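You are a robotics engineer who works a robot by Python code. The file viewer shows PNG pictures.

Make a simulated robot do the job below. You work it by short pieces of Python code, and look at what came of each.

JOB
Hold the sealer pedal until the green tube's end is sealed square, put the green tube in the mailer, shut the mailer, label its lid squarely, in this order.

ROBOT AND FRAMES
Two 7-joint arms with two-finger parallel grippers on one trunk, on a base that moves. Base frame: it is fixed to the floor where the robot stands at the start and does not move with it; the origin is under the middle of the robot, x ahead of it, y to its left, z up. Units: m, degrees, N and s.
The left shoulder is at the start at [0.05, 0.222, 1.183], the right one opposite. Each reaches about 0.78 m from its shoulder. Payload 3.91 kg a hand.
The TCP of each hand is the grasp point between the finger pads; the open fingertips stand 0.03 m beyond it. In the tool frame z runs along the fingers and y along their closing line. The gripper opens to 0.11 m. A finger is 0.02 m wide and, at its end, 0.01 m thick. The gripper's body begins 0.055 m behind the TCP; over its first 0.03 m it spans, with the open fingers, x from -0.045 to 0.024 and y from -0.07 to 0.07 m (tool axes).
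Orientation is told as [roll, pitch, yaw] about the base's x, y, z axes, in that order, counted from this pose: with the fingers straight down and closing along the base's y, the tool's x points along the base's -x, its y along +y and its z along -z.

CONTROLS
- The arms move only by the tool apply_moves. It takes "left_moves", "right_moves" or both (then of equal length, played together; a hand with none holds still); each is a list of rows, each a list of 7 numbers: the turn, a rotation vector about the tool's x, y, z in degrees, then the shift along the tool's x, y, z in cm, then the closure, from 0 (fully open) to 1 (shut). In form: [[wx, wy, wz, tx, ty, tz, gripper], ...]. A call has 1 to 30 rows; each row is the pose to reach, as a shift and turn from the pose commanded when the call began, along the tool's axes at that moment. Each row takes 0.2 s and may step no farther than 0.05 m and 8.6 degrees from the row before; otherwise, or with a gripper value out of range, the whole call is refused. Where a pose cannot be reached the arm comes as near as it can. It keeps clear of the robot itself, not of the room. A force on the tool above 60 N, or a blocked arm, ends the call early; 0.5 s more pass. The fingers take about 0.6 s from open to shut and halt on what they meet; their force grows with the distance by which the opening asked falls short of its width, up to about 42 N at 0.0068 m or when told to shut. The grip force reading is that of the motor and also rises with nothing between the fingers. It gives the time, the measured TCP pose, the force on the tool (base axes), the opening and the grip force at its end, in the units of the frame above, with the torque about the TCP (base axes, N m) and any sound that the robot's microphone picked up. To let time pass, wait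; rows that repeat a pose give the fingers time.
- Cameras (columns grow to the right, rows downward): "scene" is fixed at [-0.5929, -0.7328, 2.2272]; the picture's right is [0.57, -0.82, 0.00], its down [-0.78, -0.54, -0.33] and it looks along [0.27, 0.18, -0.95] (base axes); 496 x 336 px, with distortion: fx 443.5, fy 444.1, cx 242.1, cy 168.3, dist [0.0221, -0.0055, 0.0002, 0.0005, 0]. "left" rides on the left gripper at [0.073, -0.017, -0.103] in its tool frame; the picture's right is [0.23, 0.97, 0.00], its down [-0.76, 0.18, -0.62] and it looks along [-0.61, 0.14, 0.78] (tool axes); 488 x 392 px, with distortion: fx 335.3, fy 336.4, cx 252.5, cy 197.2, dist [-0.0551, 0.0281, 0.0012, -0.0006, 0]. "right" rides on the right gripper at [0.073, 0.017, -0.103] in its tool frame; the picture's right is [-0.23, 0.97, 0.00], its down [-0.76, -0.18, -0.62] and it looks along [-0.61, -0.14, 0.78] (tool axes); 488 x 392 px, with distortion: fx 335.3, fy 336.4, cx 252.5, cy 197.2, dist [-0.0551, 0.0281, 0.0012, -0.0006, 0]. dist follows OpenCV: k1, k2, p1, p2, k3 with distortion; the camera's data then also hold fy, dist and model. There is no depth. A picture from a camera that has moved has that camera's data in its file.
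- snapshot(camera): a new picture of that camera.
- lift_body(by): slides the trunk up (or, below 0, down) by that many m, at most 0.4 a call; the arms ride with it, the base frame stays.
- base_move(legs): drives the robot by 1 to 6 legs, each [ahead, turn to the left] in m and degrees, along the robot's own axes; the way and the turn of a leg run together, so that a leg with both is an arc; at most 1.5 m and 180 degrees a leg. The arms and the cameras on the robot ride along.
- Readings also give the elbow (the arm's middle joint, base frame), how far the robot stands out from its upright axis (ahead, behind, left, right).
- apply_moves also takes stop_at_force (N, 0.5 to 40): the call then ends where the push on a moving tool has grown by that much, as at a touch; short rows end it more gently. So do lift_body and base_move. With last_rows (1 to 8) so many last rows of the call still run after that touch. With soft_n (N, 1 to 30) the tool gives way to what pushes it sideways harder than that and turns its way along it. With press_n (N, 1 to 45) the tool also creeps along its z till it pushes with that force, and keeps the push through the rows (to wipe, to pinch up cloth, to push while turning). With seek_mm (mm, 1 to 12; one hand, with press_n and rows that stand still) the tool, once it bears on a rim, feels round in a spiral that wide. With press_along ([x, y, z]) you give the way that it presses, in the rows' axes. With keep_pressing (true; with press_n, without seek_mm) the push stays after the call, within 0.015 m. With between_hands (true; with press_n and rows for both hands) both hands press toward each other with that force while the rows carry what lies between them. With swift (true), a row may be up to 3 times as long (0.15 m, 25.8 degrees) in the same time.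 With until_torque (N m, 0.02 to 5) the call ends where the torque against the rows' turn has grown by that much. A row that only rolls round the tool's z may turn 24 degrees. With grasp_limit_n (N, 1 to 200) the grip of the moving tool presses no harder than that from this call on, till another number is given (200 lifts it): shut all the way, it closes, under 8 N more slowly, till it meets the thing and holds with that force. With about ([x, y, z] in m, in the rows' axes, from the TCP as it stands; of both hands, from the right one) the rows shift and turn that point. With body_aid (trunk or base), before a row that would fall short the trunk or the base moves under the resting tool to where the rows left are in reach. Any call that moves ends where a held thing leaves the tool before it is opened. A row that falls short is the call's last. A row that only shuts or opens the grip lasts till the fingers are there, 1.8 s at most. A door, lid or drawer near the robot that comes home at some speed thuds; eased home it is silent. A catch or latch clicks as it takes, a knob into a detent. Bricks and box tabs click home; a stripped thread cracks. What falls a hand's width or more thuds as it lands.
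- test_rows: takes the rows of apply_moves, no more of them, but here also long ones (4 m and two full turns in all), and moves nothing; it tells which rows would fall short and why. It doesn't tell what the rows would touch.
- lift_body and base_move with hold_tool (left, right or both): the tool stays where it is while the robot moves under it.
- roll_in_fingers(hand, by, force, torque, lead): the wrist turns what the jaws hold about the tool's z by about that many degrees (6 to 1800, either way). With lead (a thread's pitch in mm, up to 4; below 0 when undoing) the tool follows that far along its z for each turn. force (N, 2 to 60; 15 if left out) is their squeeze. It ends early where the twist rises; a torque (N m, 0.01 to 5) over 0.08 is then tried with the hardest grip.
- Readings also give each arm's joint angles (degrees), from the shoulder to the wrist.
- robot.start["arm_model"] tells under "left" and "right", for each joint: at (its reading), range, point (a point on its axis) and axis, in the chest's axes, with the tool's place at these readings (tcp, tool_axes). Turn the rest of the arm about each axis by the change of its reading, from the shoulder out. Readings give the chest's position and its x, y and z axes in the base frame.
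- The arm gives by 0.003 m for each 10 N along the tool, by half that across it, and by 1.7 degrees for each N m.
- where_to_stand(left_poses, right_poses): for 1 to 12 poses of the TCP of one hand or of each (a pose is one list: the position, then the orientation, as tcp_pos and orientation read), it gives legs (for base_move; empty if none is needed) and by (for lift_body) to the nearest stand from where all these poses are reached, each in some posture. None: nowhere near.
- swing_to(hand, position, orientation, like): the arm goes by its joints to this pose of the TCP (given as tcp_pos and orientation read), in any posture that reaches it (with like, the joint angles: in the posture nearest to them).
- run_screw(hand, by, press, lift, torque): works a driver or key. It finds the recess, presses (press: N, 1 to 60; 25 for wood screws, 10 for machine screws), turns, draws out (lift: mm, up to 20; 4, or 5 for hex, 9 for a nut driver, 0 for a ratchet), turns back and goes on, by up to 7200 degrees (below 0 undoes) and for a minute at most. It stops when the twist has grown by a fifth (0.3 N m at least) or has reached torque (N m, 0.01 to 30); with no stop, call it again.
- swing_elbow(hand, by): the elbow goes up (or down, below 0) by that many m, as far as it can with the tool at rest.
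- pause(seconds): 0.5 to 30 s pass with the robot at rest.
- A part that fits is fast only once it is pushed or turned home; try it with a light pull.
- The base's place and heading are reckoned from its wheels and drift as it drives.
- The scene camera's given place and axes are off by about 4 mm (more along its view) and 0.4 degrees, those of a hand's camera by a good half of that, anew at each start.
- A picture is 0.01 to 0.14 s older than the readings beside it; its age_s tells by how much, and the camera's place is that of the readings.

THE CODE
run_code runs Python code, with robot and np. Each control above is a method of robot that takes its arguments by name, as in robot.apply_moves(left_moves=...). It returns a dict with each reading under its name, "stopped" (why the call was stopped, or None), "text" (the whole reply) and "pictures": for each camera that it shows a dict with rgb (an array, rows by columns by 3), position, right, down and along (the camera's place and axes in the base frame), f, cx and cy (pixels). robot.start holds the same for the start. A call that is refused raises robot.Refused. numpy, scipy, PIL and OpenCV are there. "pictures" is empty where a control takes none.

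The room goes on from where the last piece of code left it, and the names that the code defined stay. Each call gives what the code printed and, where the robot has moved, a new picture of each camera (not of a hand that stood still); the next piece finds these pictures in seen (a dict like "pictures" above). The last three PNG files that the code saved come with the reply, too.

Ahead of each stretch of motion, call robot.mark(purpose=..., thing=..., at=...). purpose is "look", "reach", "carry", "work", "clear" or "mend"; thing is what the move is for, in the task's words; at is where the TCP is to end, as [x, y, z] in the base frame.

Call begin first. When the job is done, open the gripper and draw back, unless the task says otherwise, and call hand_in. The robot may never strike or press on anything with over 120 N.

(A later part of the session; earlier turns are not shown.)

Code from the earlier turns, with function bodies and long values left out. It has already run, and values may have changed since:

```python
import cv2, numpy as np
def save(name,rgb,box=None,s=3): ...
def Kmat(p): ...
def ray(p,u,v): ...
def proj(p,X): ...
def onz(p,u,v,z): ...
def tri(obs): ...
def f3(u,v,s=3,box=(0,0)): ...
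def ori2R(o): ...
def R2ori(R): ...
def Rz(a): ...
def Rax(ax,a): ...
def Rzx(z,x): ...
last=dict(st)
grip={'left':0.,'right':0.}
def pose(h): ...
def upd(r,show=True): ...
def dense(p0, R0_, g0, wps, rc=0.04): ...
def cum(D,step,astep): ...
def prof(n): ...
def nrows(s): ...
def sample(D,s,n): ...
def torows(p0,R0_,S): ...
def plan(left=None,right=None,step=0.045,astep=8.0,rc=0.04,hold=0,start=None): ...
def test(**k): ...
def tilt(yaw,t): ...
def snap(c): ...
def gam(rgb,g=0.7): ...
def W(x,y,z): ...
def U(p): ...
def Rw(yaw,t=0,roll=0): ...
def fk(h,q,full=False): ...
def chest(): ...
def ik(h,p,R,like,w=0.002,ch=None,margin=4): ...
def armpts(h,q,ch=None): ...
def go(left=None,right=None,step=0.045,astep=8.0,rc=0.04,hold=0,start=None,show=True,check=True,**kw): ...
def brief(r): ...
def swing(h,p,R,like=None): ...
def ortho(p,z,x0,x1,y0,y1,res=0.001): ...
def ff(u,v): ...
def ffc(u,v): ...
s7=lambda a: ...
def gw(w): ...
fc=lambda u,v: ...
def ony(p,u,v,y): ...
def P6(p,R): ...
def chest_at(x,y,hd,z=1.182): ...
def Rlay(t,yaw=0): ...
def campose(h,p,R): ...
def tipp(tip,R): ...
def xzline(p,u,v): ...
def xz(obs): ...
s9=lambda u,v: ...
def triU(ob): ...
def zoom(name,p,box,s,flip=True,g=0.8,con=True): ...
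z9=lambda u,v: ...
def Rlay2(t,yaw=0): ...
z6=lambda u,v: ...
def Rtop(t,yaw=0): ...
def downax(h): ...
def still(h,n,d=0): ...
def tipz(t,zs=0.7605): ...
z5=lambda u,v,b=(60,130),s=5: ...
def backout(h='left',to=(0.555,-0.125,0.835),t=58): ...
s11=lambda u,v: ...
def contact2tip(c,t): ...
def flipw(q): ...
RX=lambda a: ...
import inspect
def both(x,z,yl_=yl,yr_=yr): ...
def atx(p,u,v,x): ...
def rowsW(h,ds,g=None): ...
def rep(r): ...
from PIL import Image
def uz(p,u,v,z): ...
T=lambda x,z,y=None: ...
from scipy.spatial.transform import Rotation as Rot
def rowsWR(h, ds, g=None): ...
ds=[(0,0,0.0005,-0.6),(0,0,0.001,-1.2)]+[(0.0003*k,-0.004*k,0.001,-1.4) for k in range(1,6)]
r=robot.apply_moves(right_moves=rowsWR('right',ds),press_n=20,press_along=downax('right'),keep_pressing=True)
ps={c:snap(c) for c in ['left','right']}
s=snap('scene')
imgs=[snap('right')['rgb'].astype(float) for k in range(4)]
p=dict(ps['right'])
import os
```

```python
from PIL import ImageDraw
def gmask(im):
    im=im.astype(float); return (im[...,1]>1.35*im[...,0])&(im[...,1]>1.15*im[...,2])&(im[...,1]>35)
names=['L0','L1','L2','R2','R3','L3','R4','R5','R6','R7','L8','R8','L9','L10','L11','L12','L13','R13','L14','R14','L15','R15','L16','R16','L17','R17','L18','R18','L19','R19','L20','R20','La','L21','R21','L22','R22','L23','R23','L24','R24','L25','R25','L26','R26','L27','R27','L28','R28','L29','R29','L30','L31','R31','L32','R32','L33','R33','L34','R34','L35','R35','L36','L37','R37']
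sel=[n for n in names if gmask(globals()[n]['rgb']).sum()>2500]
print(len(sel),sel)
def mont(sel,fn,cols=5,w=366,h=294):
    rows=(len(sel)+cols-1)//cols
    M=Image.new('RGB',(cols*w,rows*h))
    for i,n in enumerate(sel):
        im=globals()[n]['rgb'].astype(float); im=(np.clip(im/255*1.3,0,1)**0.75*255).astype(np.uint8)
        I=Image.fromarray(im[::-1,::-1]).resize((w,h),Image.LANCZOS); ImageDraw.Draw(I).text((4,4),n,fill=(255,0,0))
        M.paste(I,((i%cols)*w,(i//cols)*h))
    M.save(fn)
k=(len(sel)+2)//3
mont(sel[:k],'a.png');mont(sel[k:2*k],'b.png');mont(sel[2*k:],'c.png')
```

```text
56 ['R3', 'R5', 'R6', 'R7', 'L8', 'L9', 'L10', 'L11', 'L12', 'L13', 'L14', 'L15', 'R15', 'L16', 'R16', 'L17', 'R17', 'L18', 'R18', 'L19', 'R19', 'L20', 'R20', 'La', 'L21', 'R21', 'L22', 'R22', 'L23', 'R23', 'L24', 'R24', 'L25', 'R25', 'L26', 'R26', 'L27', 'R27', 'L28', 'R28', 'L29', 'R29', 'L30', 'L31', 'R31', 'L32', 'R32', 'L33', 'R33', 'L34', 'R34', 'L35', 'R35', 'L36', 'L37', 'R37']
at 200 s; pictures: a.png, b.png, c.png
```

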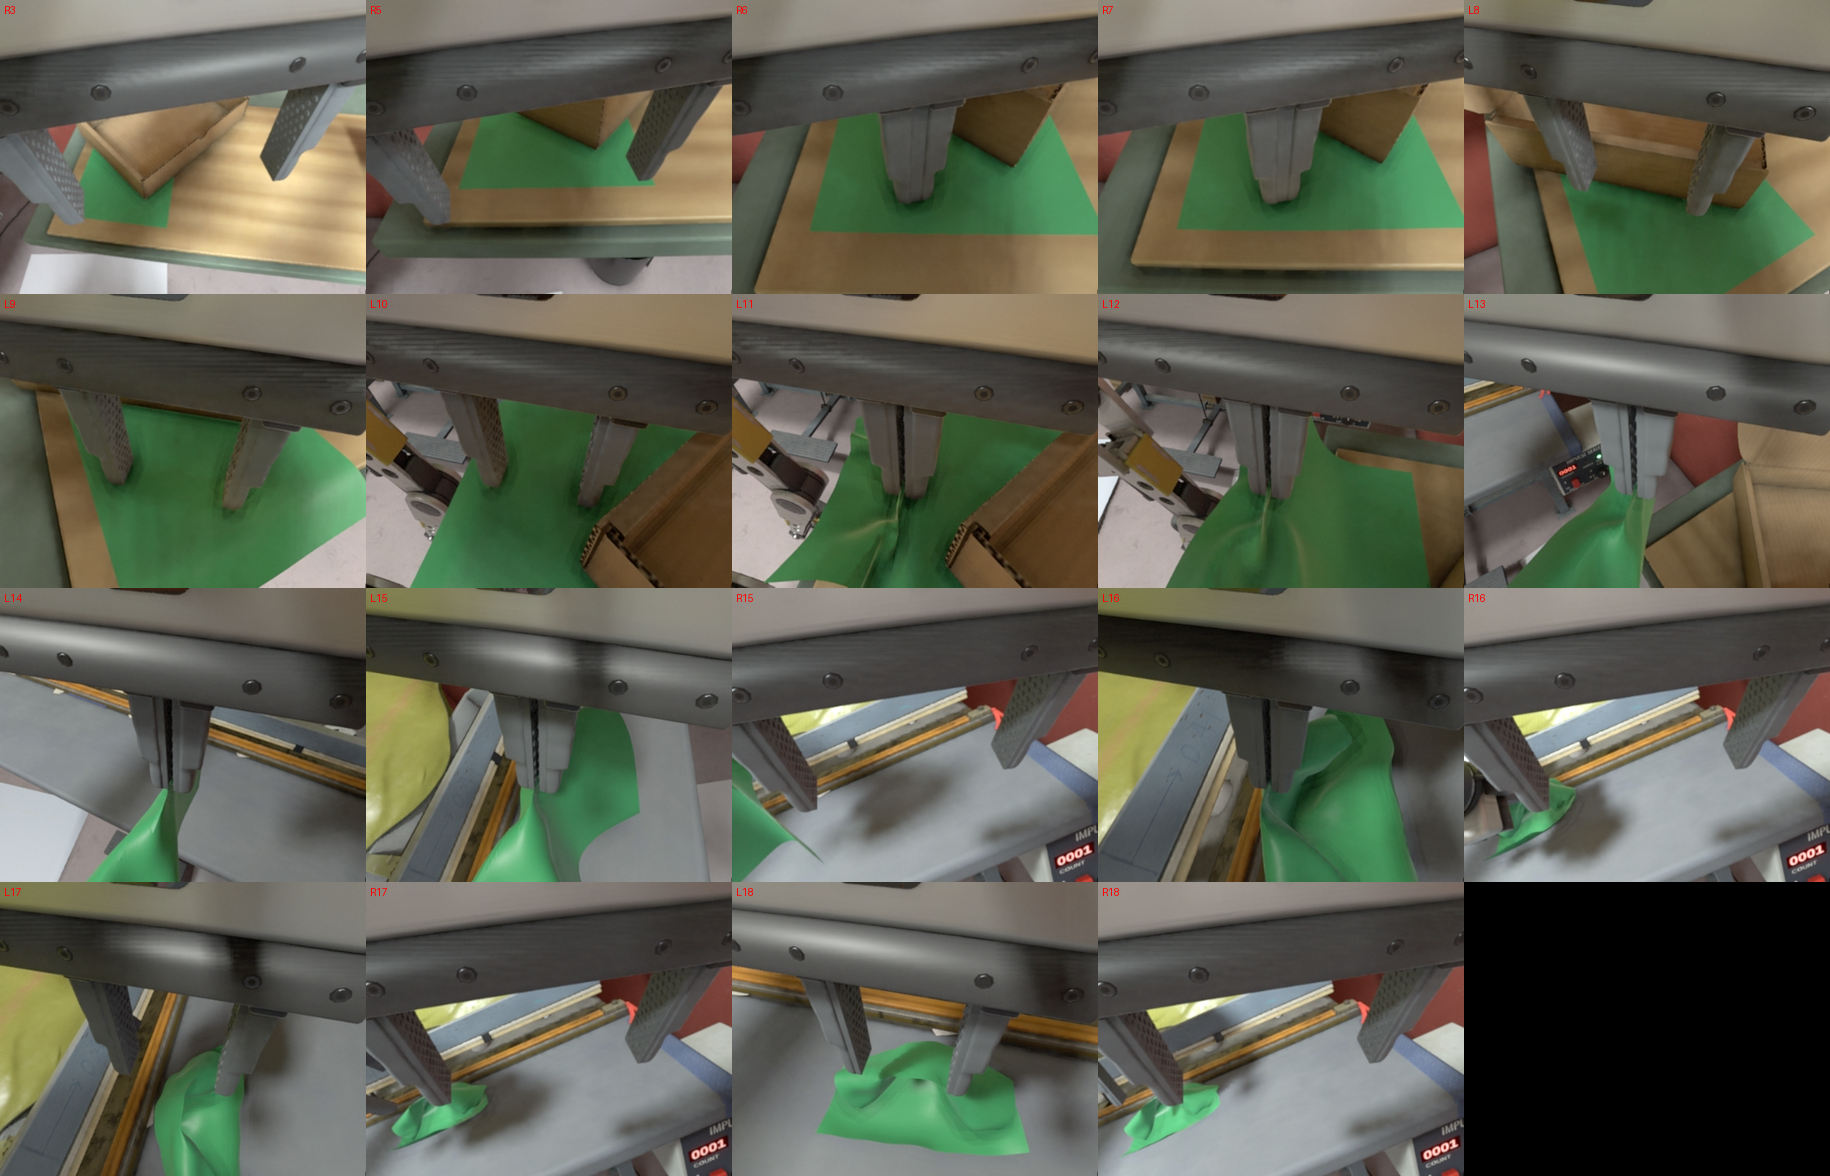

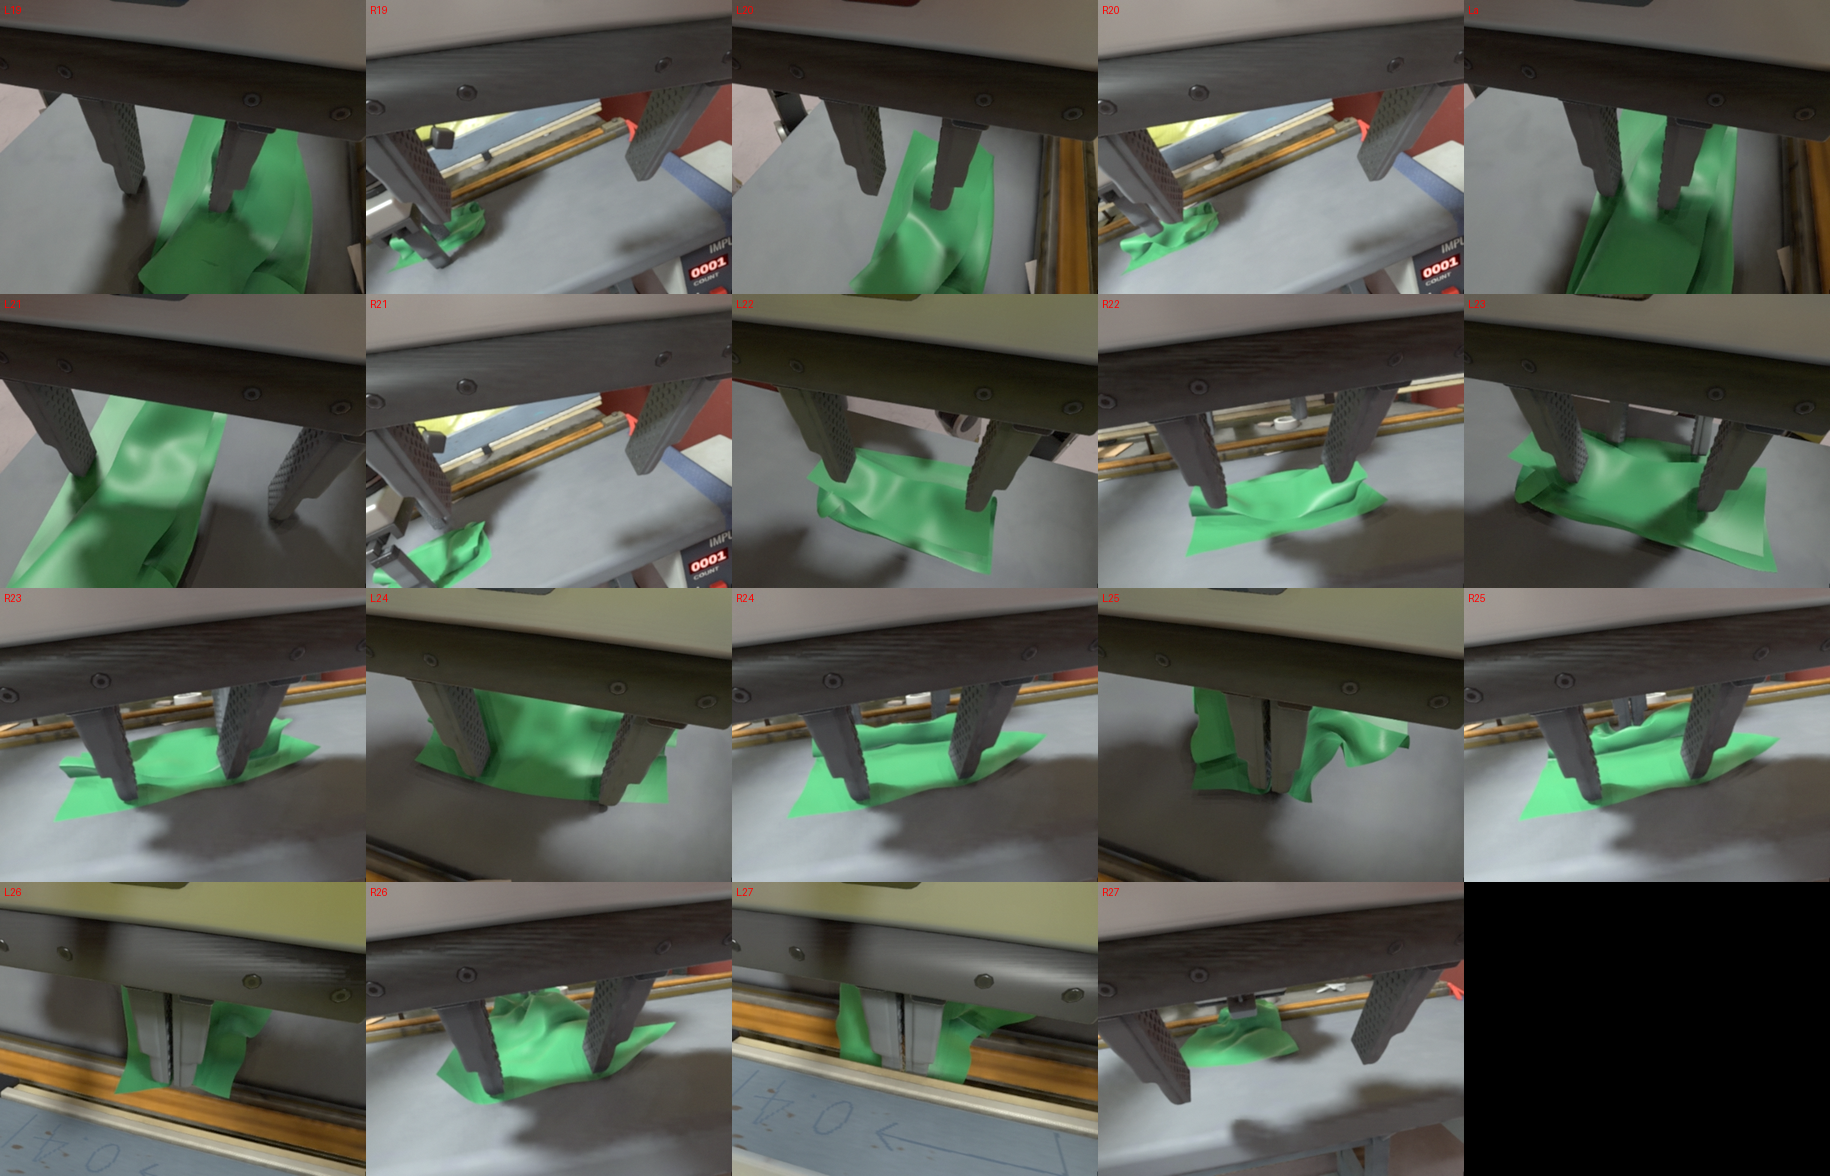

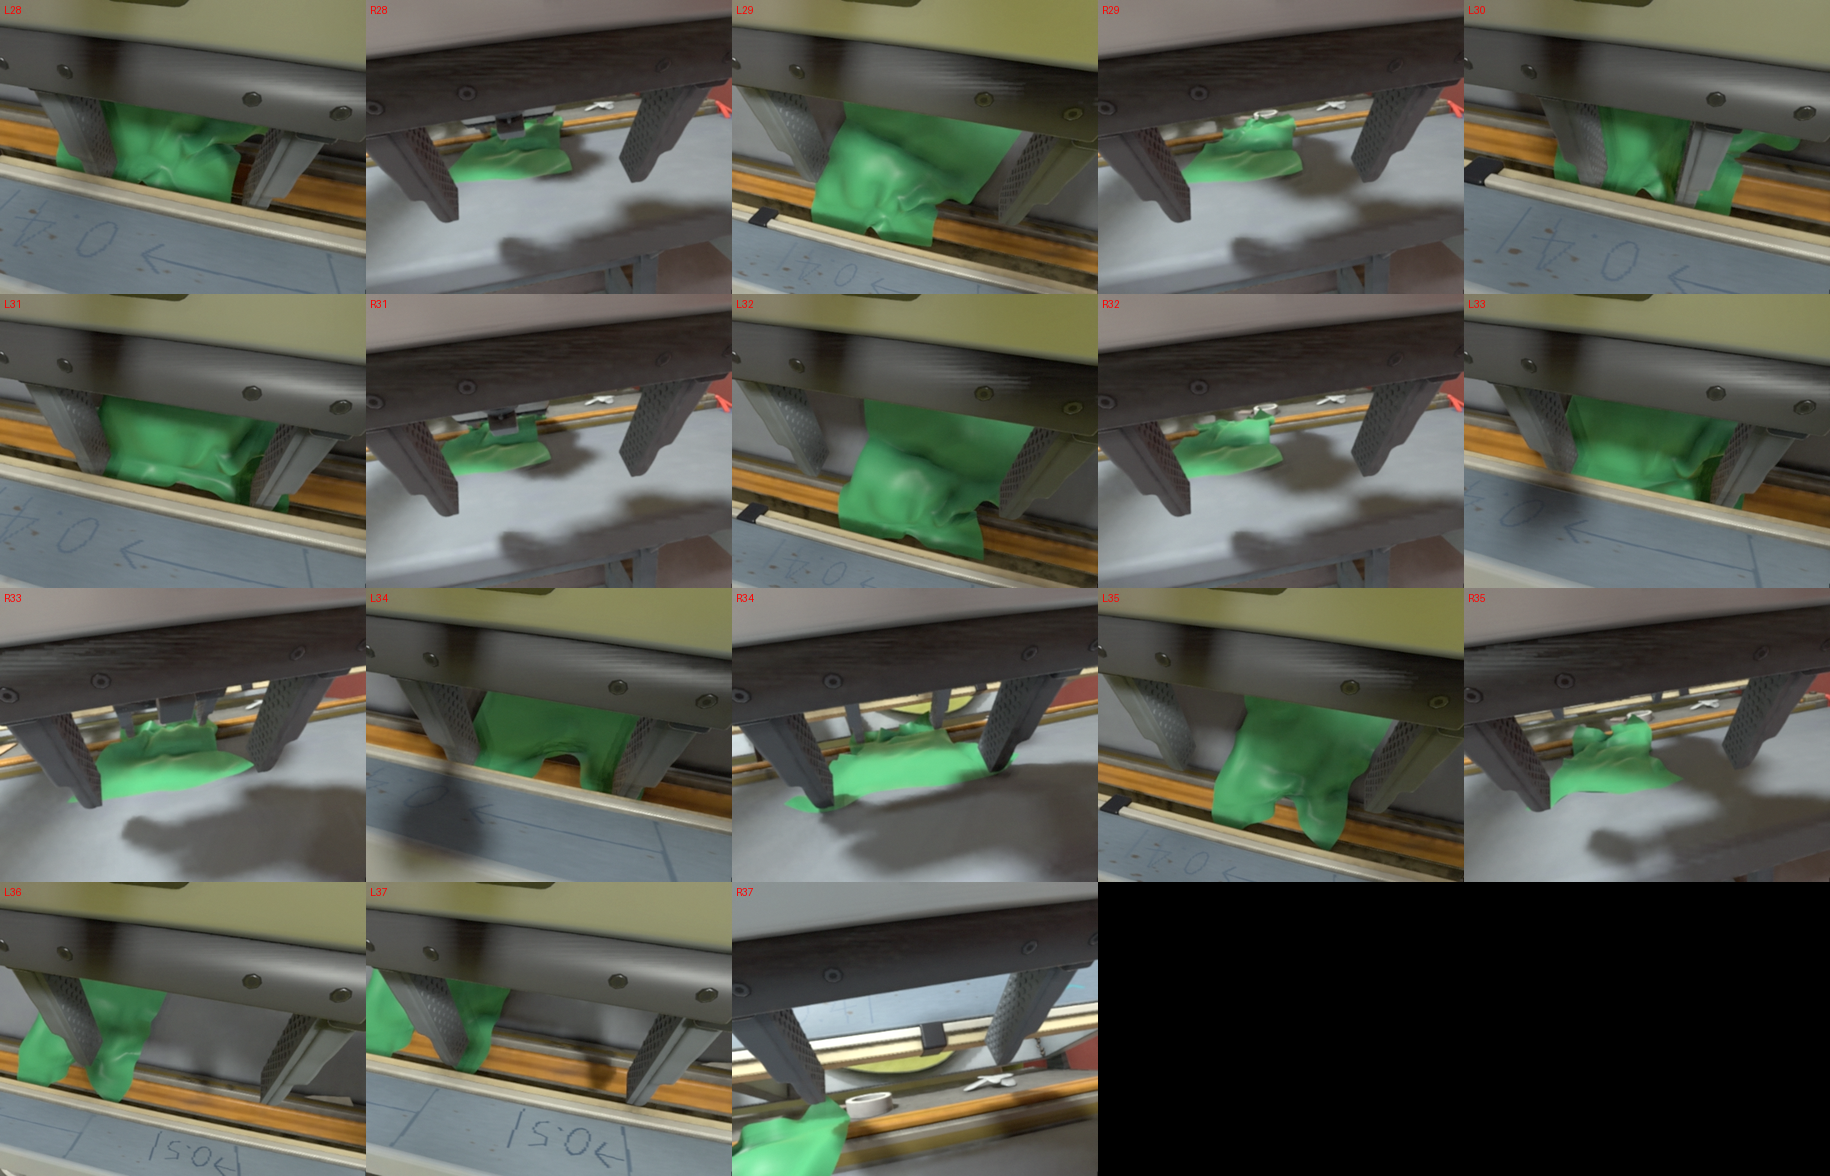

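```python
def mont2(items,fn,cols=2,s=2):
    ims=[]
    for n in items:
        im=globals()[n]['rgb'].astype(float)[0:280]; im=(np.clip(im/255*1.4,0,1)**0.75*255).astype(np.uint8)
        I=Image.fromarray(im[::-1,::-1]).resize((488*s,280*s),Image.BICUBIC); ImageDraw.Draw(I).text((4,4),n,fill=(255,0,0)); ims.append(I)
    w,h=ims[0].size; rows=(len(ims)+cols-1)//cols
    M=Image.new('RGB',(cols*w,rows*h))
    for i,I in enumerate(ims): M.paste(I,((i%cols)*w,(i//cols)*h))
    M.save(fn)
mont2(['L10','L11','L12','L13','L15','L18'],'a.png')
mont2(['L24','L25','R25','R26','L28','L29'],'b.png')
ims=[]
for n in ['S0','S3','S9','S12','S13','S14']:
    im=globals()[n]['rgb'][60:260,170:370]
    I=Image.fromarray(im).resize((600,600),Image.BICUBIC); ImageDraw.Draw(I).text((4,4),n,fill=(255,0,0)); ims.append(I)
M=Image.new('RGB',(1800,1200))
for i,I in enumerate(ims): M.paste(I,((i%3)*600,(i//3)*600))
M.save('c.png')
```

```text
at 200 s; pictures: a.png, b.png, c.png
```

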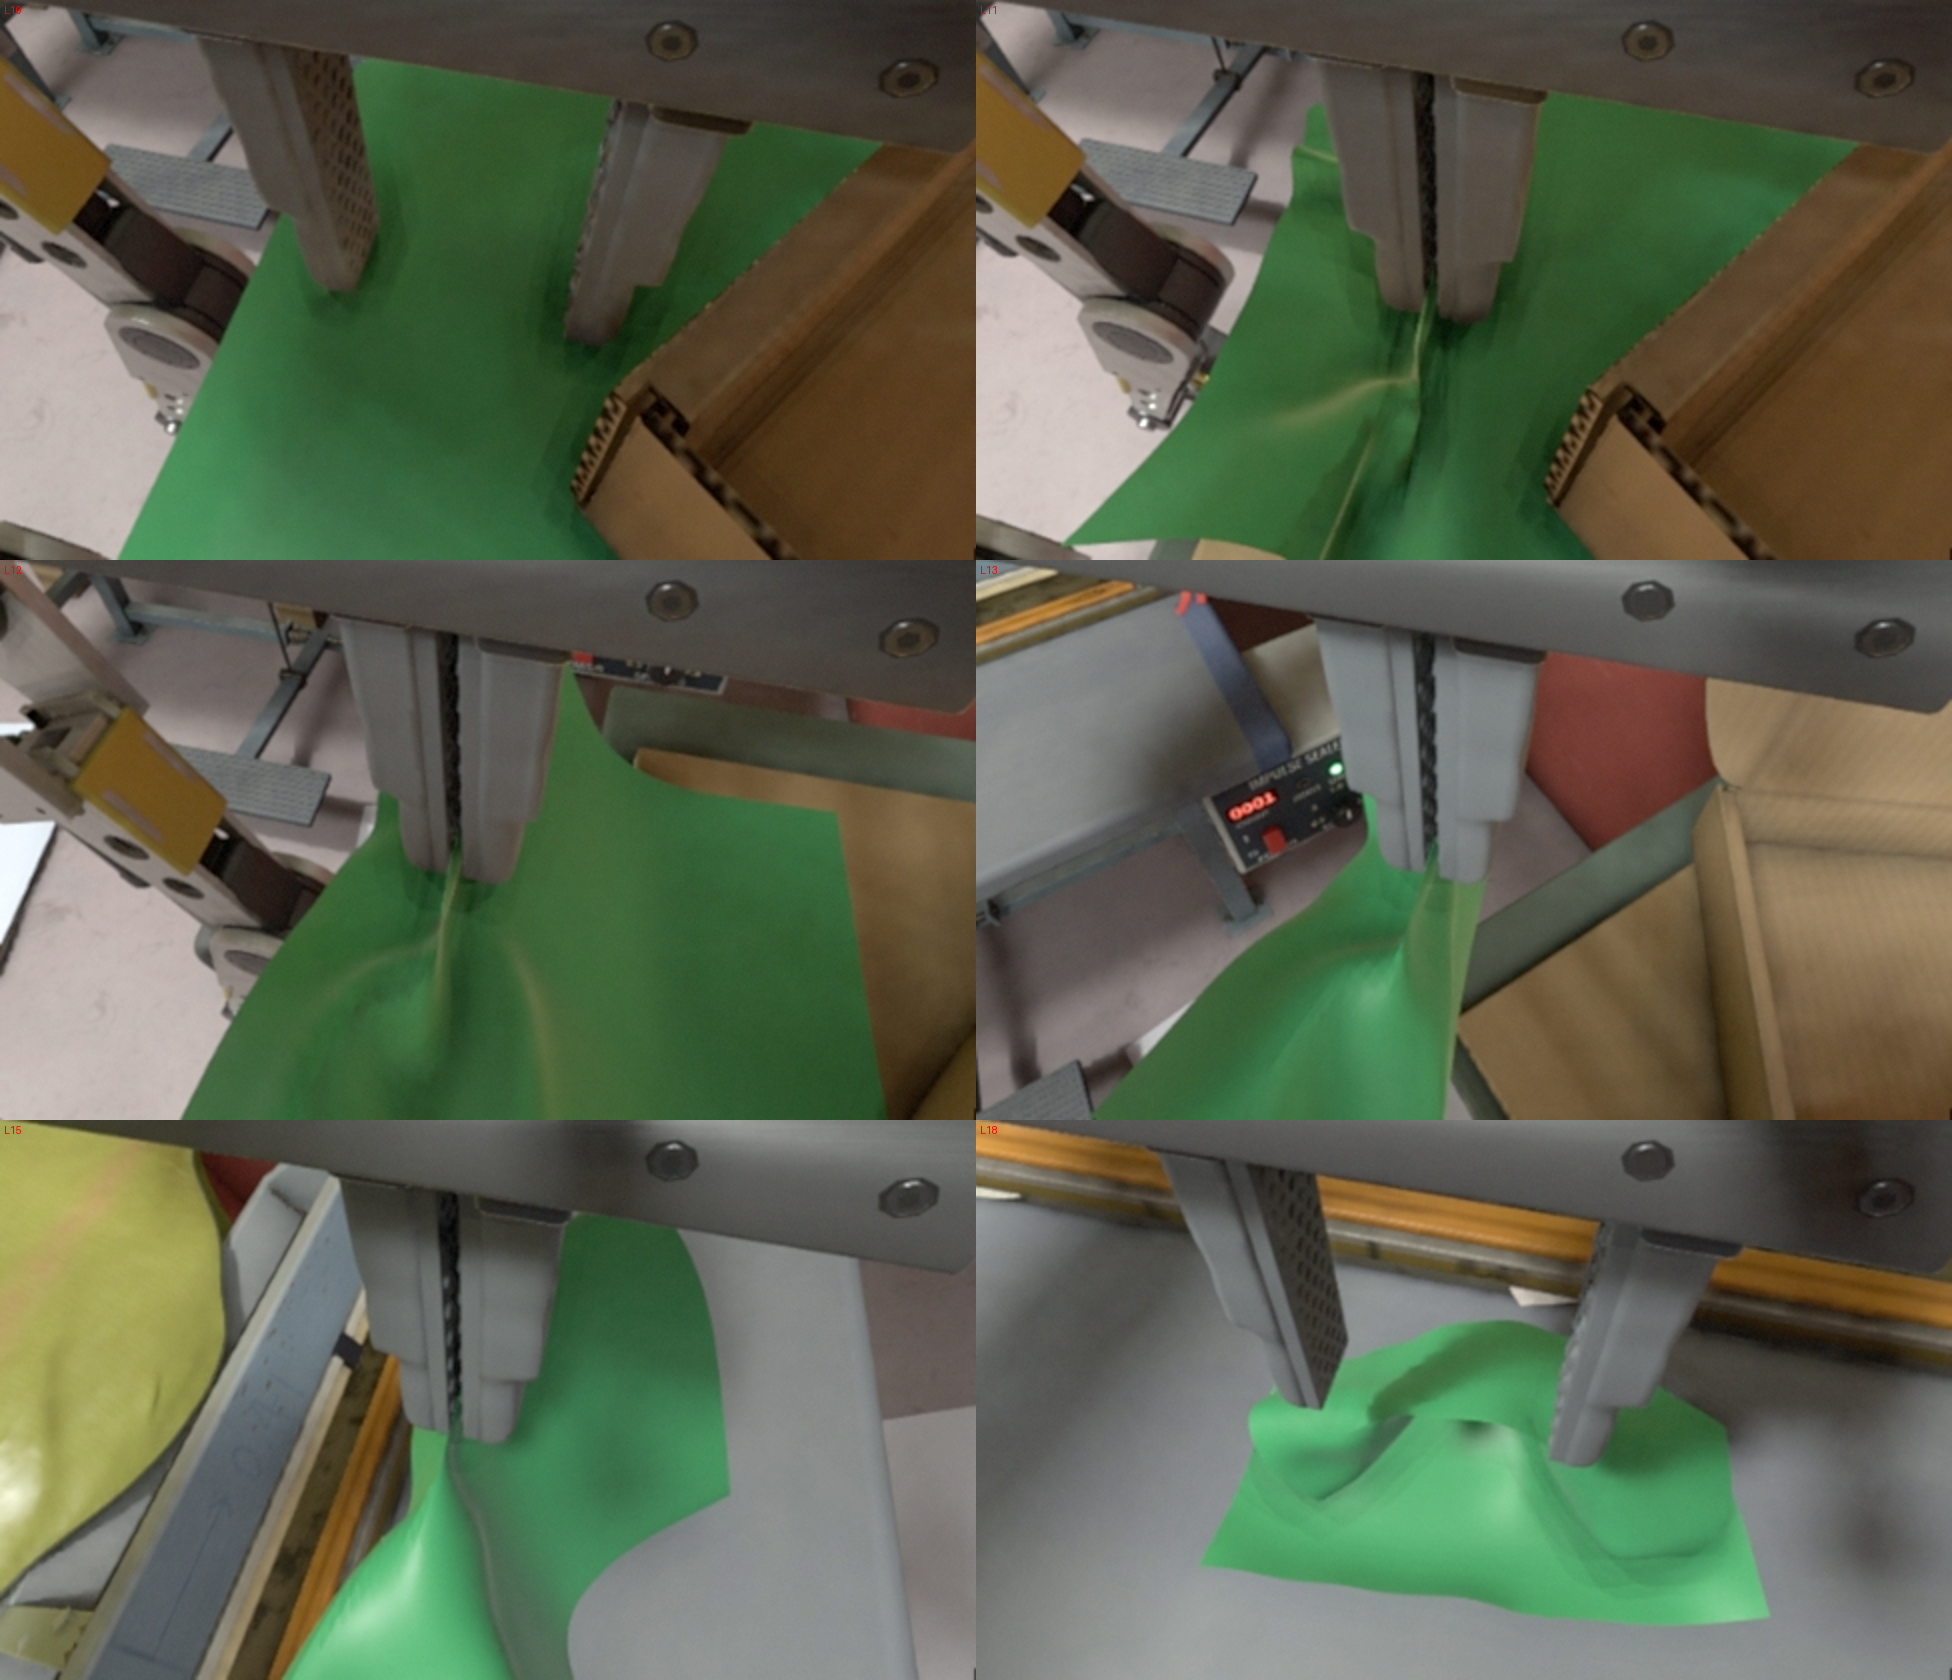

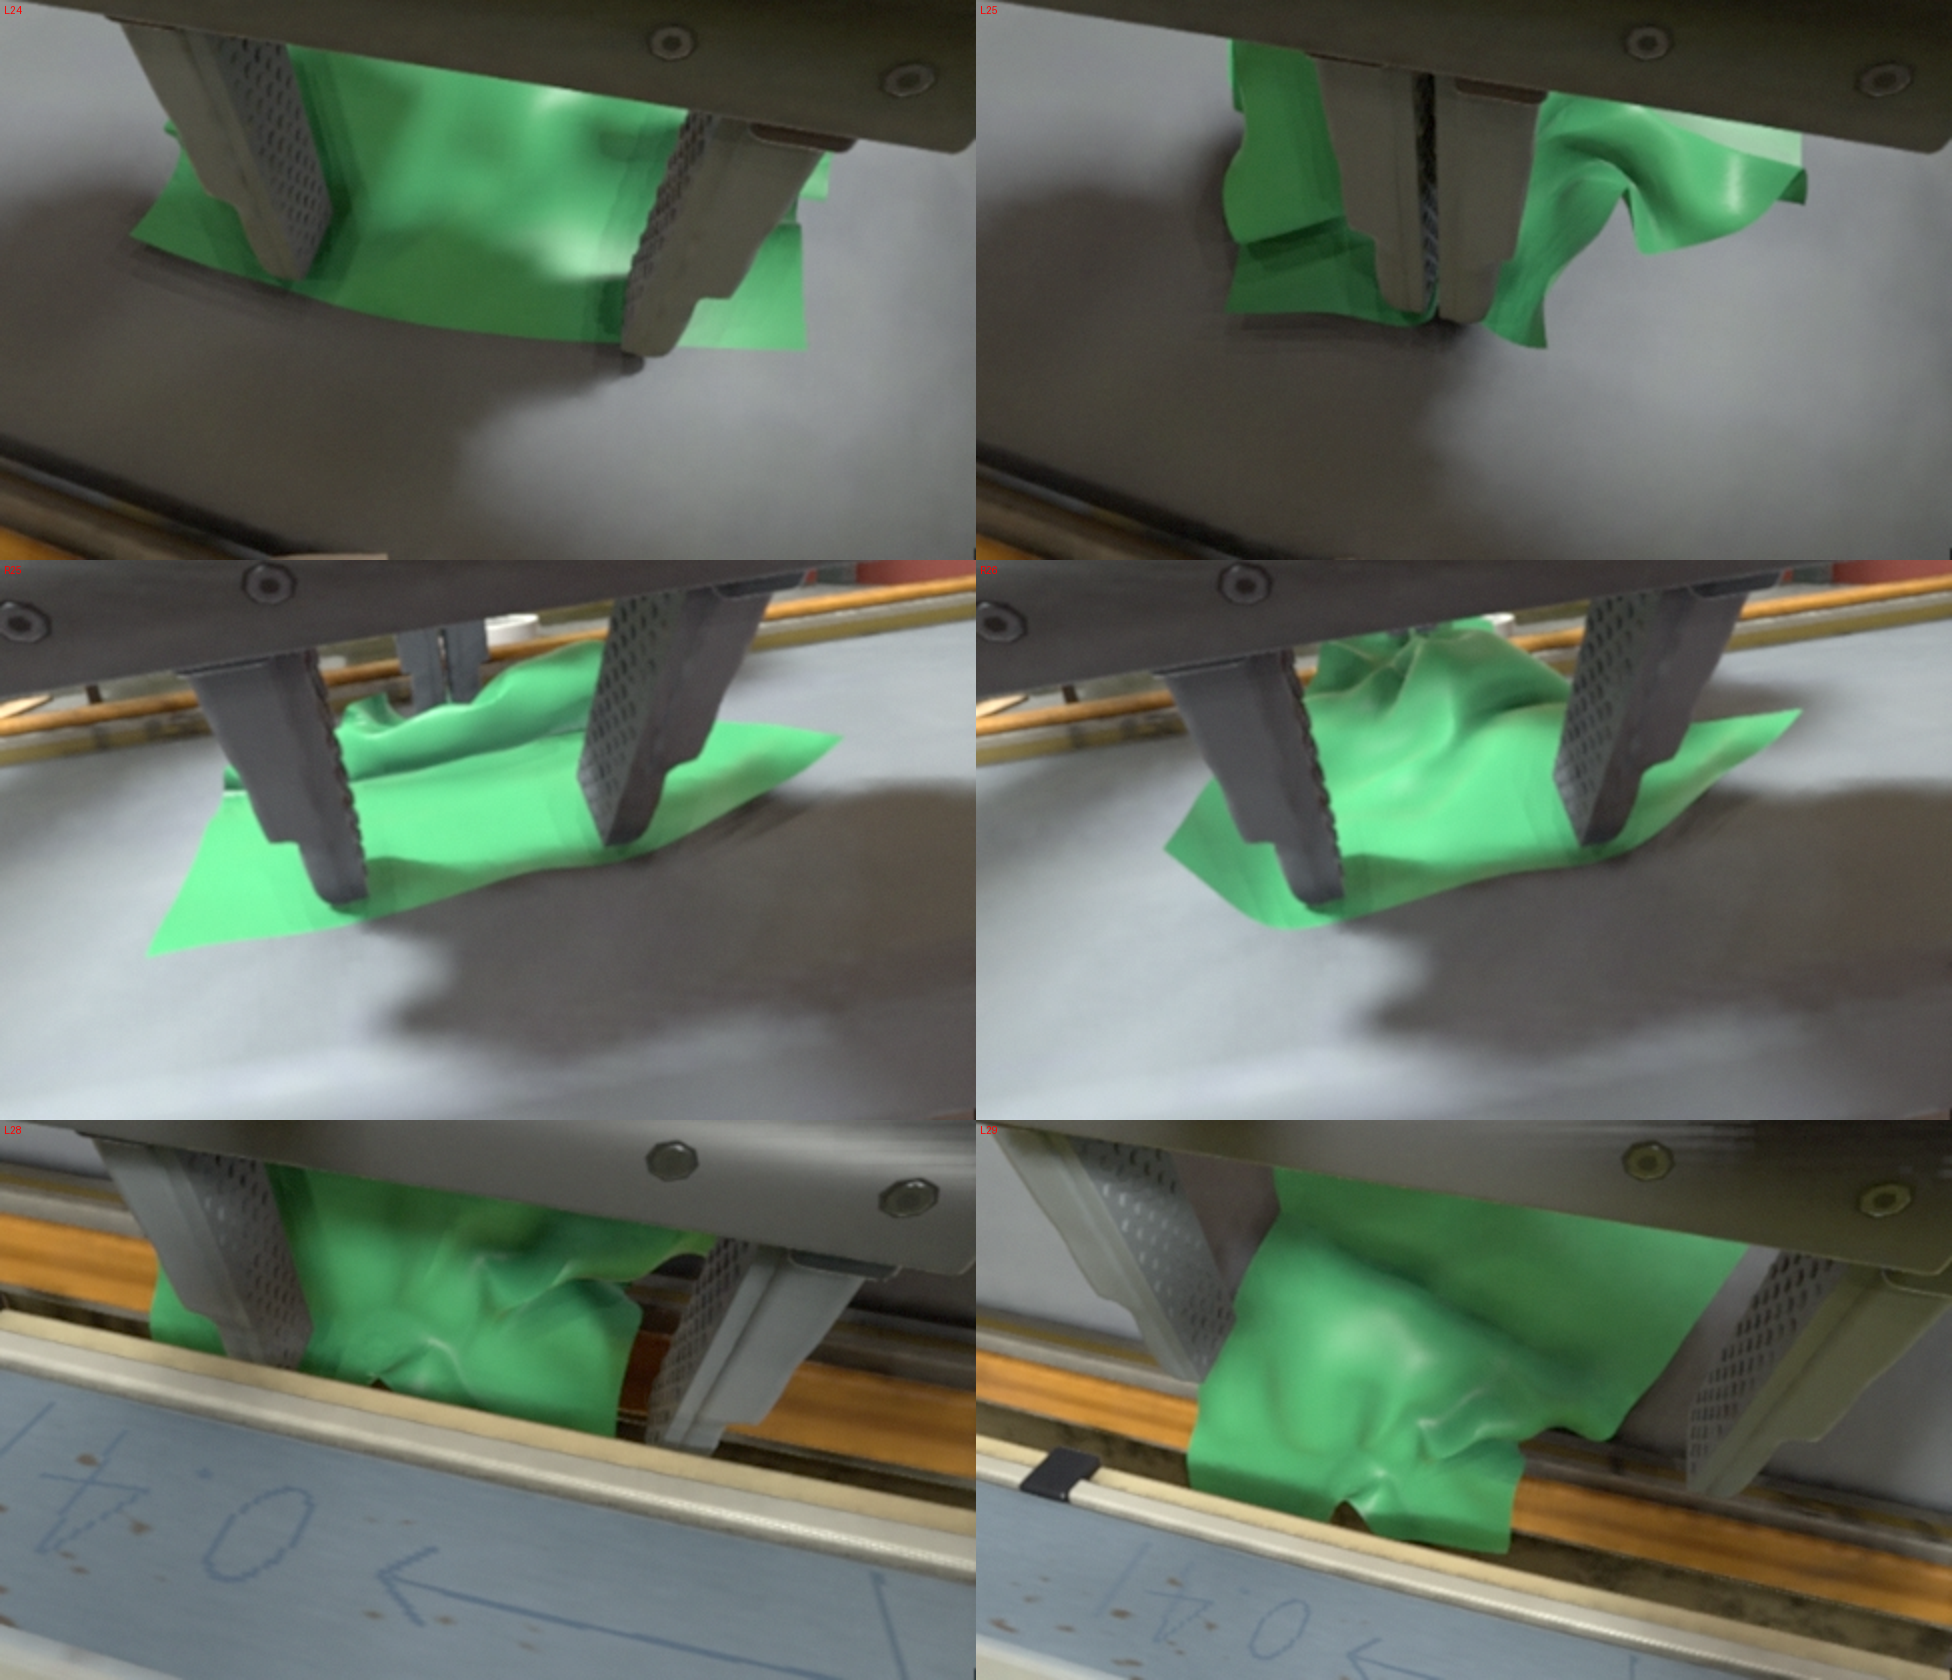

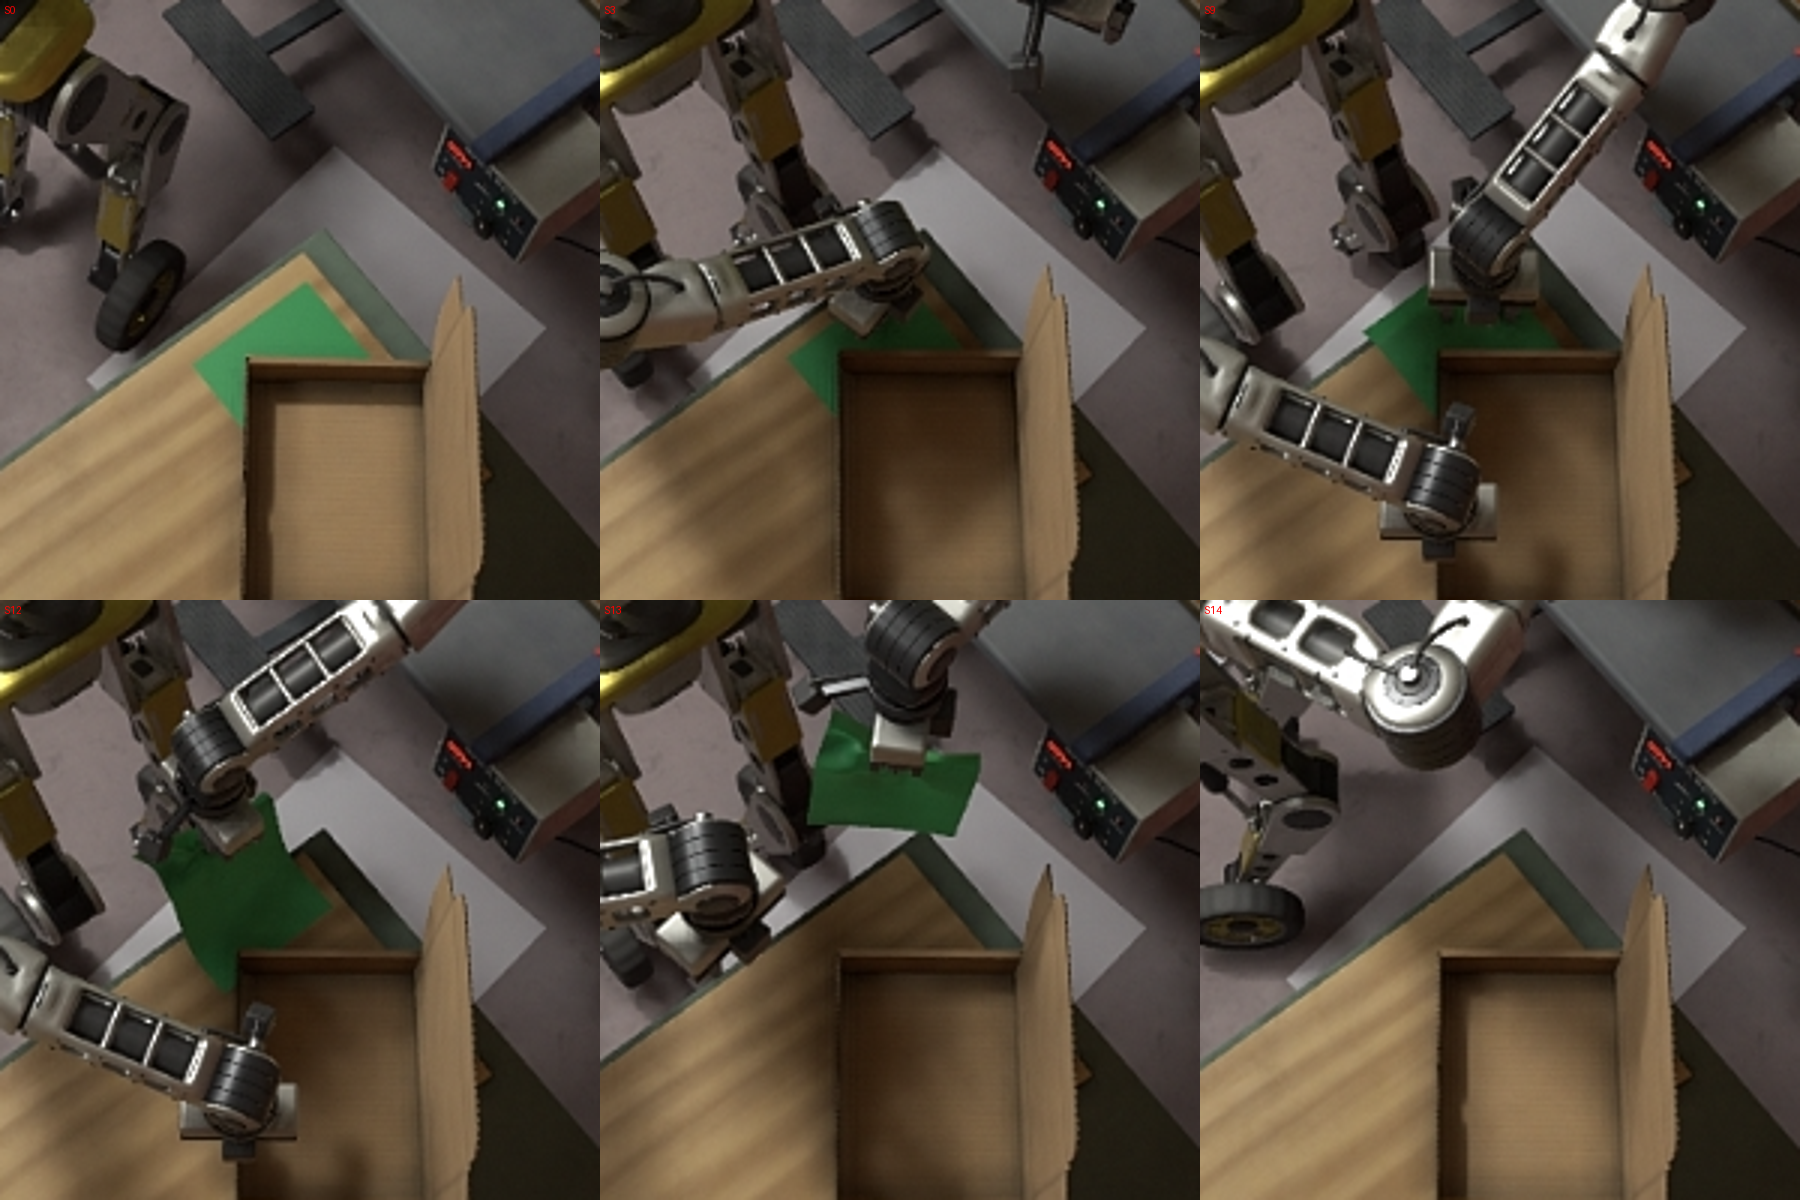

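```python
def Rzx_(zr,xr):
    z=W(*zr); z/=np.linalg.norm(z); x=W(*xr); x=x-z*(x@z); x/=np.linalg.norm(x)
    return np.column_stack([x,np.cross(z,x),z])
def Rv(camdeg,pitch=0):
    a=np.radians(camdeg); R=Rzx_((0,0,-1),(np.cos(a),np.sin(a),0))
    return Rot.from_rotvec(W(0,-1,0)*np.radians(pitch)).as_matrix()@R
def Rc(side,pitch,lean=0):
    R=Rv(90*side); R=Rot.from_rotvec(W(-side,0,0)*np.radians(lean)).as_matrix()@R
    return Rot.from_rotvec(W(0,-1,0)*np.radians(pitch)).as_matrix()@R
print(np.abs(Rv(0,35)-Rtop(35)).max(), U(Rc(1,0,10)[:,2]))
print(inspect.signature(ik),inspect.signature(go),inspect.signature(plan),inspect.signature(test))
for h in ['left','right']:
    print(h,[ (j['range']) for j in robot.start['arm_model'][h]['joints']] if 'joints' in robot.start['arm_model'][h] else robot.start['arm_model'][h])
def chain(h,items,q=None):
    q=np.array(last[h+'_joint angles']) if q is None else q
    for nm,p,R in items:
        o=ik(h,p,R,q); q=np.array(o[0]); print(h,nm,np.round(q),o[1:] )
    return q
tp=lambda x,y,z,R:tipp(np.array([x,y,z]),R)
for sg in (1,-1):
    print('dir',sg)
    it=[('view',W(0.5,-0.06,0.885),Rtop(35)),('press',tp(0.535,-0.08,0.762,Rv(0,12)),Rv(0,12))]
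    for a in (45,90,135,180): it.append((a,tp(0.48,-0.11,0.762,Rv(sg*a)),Rv(sg*a)))
    chain('left',it)
```

```text
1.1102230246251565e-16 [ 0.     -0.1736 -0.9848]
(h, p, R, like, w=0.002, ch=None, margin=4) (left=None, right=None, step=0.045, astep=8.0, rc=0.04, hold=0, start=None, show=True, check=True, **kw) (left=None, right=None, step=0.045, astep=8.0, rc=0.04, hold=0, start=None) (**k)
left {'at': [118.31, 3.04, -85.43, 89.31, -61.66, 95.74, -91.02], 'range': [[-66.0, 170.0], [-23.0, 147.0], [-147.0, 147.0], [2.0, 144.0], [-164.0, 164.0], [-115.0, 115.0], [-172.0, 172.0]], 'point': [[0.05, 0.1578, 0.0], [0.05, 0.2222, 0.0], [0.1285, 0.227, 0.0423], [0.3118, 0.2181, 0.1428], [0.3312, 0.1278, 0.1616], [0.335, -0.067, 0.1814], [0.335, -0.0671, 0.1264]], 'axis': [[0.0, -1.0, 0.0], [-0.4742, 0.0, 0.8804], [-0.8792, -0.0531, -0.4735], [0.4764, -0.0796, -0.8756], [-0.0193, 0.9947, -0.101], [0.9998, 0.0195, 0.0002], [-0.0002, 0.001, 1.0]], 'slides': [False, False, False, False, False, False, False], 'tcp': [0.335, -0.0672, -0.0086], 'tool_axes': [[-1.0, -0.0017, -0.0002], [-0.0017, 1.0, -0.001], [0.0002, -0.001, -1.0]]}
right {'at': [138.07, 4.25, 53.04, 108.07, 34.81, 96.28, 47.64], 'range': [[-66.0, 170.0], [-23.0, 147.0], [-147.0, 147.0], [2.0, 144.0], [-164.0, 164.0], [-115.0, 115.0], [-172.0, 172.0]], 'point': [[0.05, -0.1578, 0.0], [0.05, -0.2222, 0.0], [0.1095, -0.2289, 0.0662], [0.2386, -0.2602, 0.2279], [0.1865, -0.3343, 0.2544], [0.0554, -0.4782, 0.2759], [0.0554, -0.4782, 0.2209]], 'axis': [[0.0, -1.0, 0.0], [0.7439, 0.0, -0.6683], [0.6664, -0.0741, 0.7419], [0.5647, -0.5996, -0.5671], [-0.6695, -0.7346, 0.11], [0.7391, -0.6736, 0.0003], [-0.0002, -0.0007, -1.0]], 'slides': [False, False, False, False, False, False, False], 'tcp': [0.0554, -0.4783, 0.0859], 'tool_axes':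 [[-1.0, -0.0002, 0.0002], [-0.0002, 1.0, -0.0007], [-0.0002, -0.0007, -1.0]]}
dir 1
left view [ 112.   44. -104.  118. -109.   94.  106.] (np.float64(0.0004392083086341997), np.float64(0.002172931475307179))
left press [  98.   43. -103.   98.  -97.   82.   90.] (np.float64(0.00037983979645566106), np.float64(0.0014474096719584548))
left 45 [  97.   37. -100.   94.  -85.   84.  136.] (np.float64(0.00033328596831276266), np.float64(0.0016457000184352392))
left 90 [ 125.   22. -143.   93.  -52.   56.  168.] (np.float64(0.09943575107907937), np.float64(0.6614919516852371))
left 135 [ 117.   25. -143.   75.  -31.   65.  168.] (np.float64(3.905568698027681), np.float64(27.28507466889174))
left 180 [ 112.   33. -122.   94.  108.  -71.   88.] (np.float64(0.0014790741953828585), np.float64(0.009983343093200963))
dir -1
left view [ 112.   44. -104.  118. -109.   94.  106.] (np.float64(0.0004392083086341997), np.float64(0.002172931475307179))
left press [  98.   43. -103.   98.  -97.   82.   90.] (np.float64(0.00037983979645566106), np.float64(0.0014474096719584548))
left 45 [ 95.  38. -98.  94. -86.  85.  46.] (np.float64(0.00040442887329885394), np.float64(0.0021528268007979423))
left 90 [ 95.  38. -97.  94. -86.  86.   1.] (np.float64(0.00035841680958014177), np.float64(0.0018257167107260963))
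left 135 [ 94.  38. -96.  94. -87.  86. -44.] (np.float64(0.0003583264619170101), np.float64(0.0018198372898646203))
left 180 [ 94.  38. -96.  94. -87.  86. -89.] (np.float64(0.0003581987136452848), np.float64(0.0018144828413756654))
at 200 s; pictures: none, as the robot has not moved
```

```python
def Rc(side,pitch,lean=0,yaw=0):
    R=Rv(90*side+yaw); R=Rot.from_rotvec(W(-side,0,0)*np.radians(lean)).as_matrix()@R
    return Rot.from_rotvec(W(0,-1,0)*np.radians(pitch)).as_matrix()@R
def chain(h,items,q=None):
    q=np.array(last[h+'_joint angles']) if q is None else np.array(q,float)
    for nm,p,R in items:
        o=ik(h,p,R,q); q=np.array(o[0]); print(h,nm,np.round(q),np.round(o[1:],3))
    return q
for yc in (-0.10,-0.14):
  for q0,yw in (([94,38,-96,94,-87,86,-150],15),([94,38,-96,94,-87,86,150],0),([94,38,-96,94,-87,86,150],-10)):
    print('yc',yc,'yaw',yw)
    chain('left',[(pt,tp(x,yc+0.05,z,Rc(1,pt,8,yw)),Rc(1,pt,8,yw)) for x,z,pt in ((0.47,0.76,0),(0.52,0.80,25),(0.58,0.80,50))],q0)
  chain('right',[('w',W(0.47,-0.33,0.88),Rc(-1,20))]+[(pt,tp(x,yc-0.05,z,Rc(-1,pt,8)),Rc(-1,pt,8)) for x,z,pt in ((0.47,0.76,0),(0.52,0.80,25),(0.58,0.80,50))])
```

```text
yc -0.1 yaw 15
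left 0 [  93.   55.  -95.  111.  -89.   79. -165.] [0.    0.001]
left 25 [  98.   55.  -97.  119. -112.   84. -156.] [0.    0.001]
left 50 [  95.   54. -105.  121. -144.   85. -149.] [0.    0.002]
yc -0.1 yaw 0
left 0 [ 129.   42. -143.  109.  -63.   52.  168.] [0.428 2.776]
left 25 [ 135.   43. -143.  110.  -79.   53.  168.] [ 2.079 12.782]
left 50 [  49.   47.  -49.  121. -160.   99.  168.] [0.141 0.968]
yc -0.1 yaw -10
left 0 [ 119.   49. -128.  111.  -77.   62.  168.] [0.004 0.021]
left 25 [  63.   50.  -55.  119. -125.  103.  168.] [0.003 0.015]
left 50 [  61.   52.  -65.  121. -155.   95.  168.] [0.    0.002]
right w [ 129.   10. -143.  100. -131.   18. -168.] [ 4.09  30.533]
right 0 [ 127.  -14. -143.   98. -105.   10. -168.] [ 4.923 33.68 ]
right 25 [ 128.  -14. -143.   90. -112.    7. -168.] [ 2.632 17.971]
right 50 [ 118.  -17. -143.   73. -122.    7. -168.] [0.265 1.681]
yc -0.14 yaw 15
left 0 [  93.   48.  -95.  105.  -89.   79. -163.] [0.    0.001]
left 25 [  98.   47.  -98.  113. -111.   83. -154.] [0.    0.001]
left 50 [  96.   45. -106.  115. -141.   85. -146.] [0.    0.002]
yc -0.14 yaw 0
left 0 [ 127.   32. -143.  103.  -57.   49.  168.] [0.345 2.309]
left 25 [ 133.   32. -143.  103.  -72.   51.  168.] [ 2.045 12.971]
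left 50 [  54.   40.  -54.  115. -160.  100.  168.] [0.312 2.237]
yc -0.14 yaw -10
left 0 [ 120.   39. -131.  105.  -71.   57.  168.] [0.003 0.016]
left 25 [ 133.   32. -143.  106.  -78.   51.  168.] [1.374 8.571]
left 50 [  63.   44.  -67.  115. -157.   97.  168.] [0.002 0.012]
right w [ 129.   10. -143.  100. -131.   18. -168.] [ 4.09  30.533]
right 0 [ 125.   -8. -143.   99. -111.   12. -168.] [ 5.095 35.113]
right 25 [ 125.   -8. -143.   90. -118.    8. -168.] [ 2.738 19.238]
right 50 [ 116.  -11. -143.   73. -128.    6. -168.] [0.357 2.389]
at 200 s; pictures: none, as the robot has not moved
```

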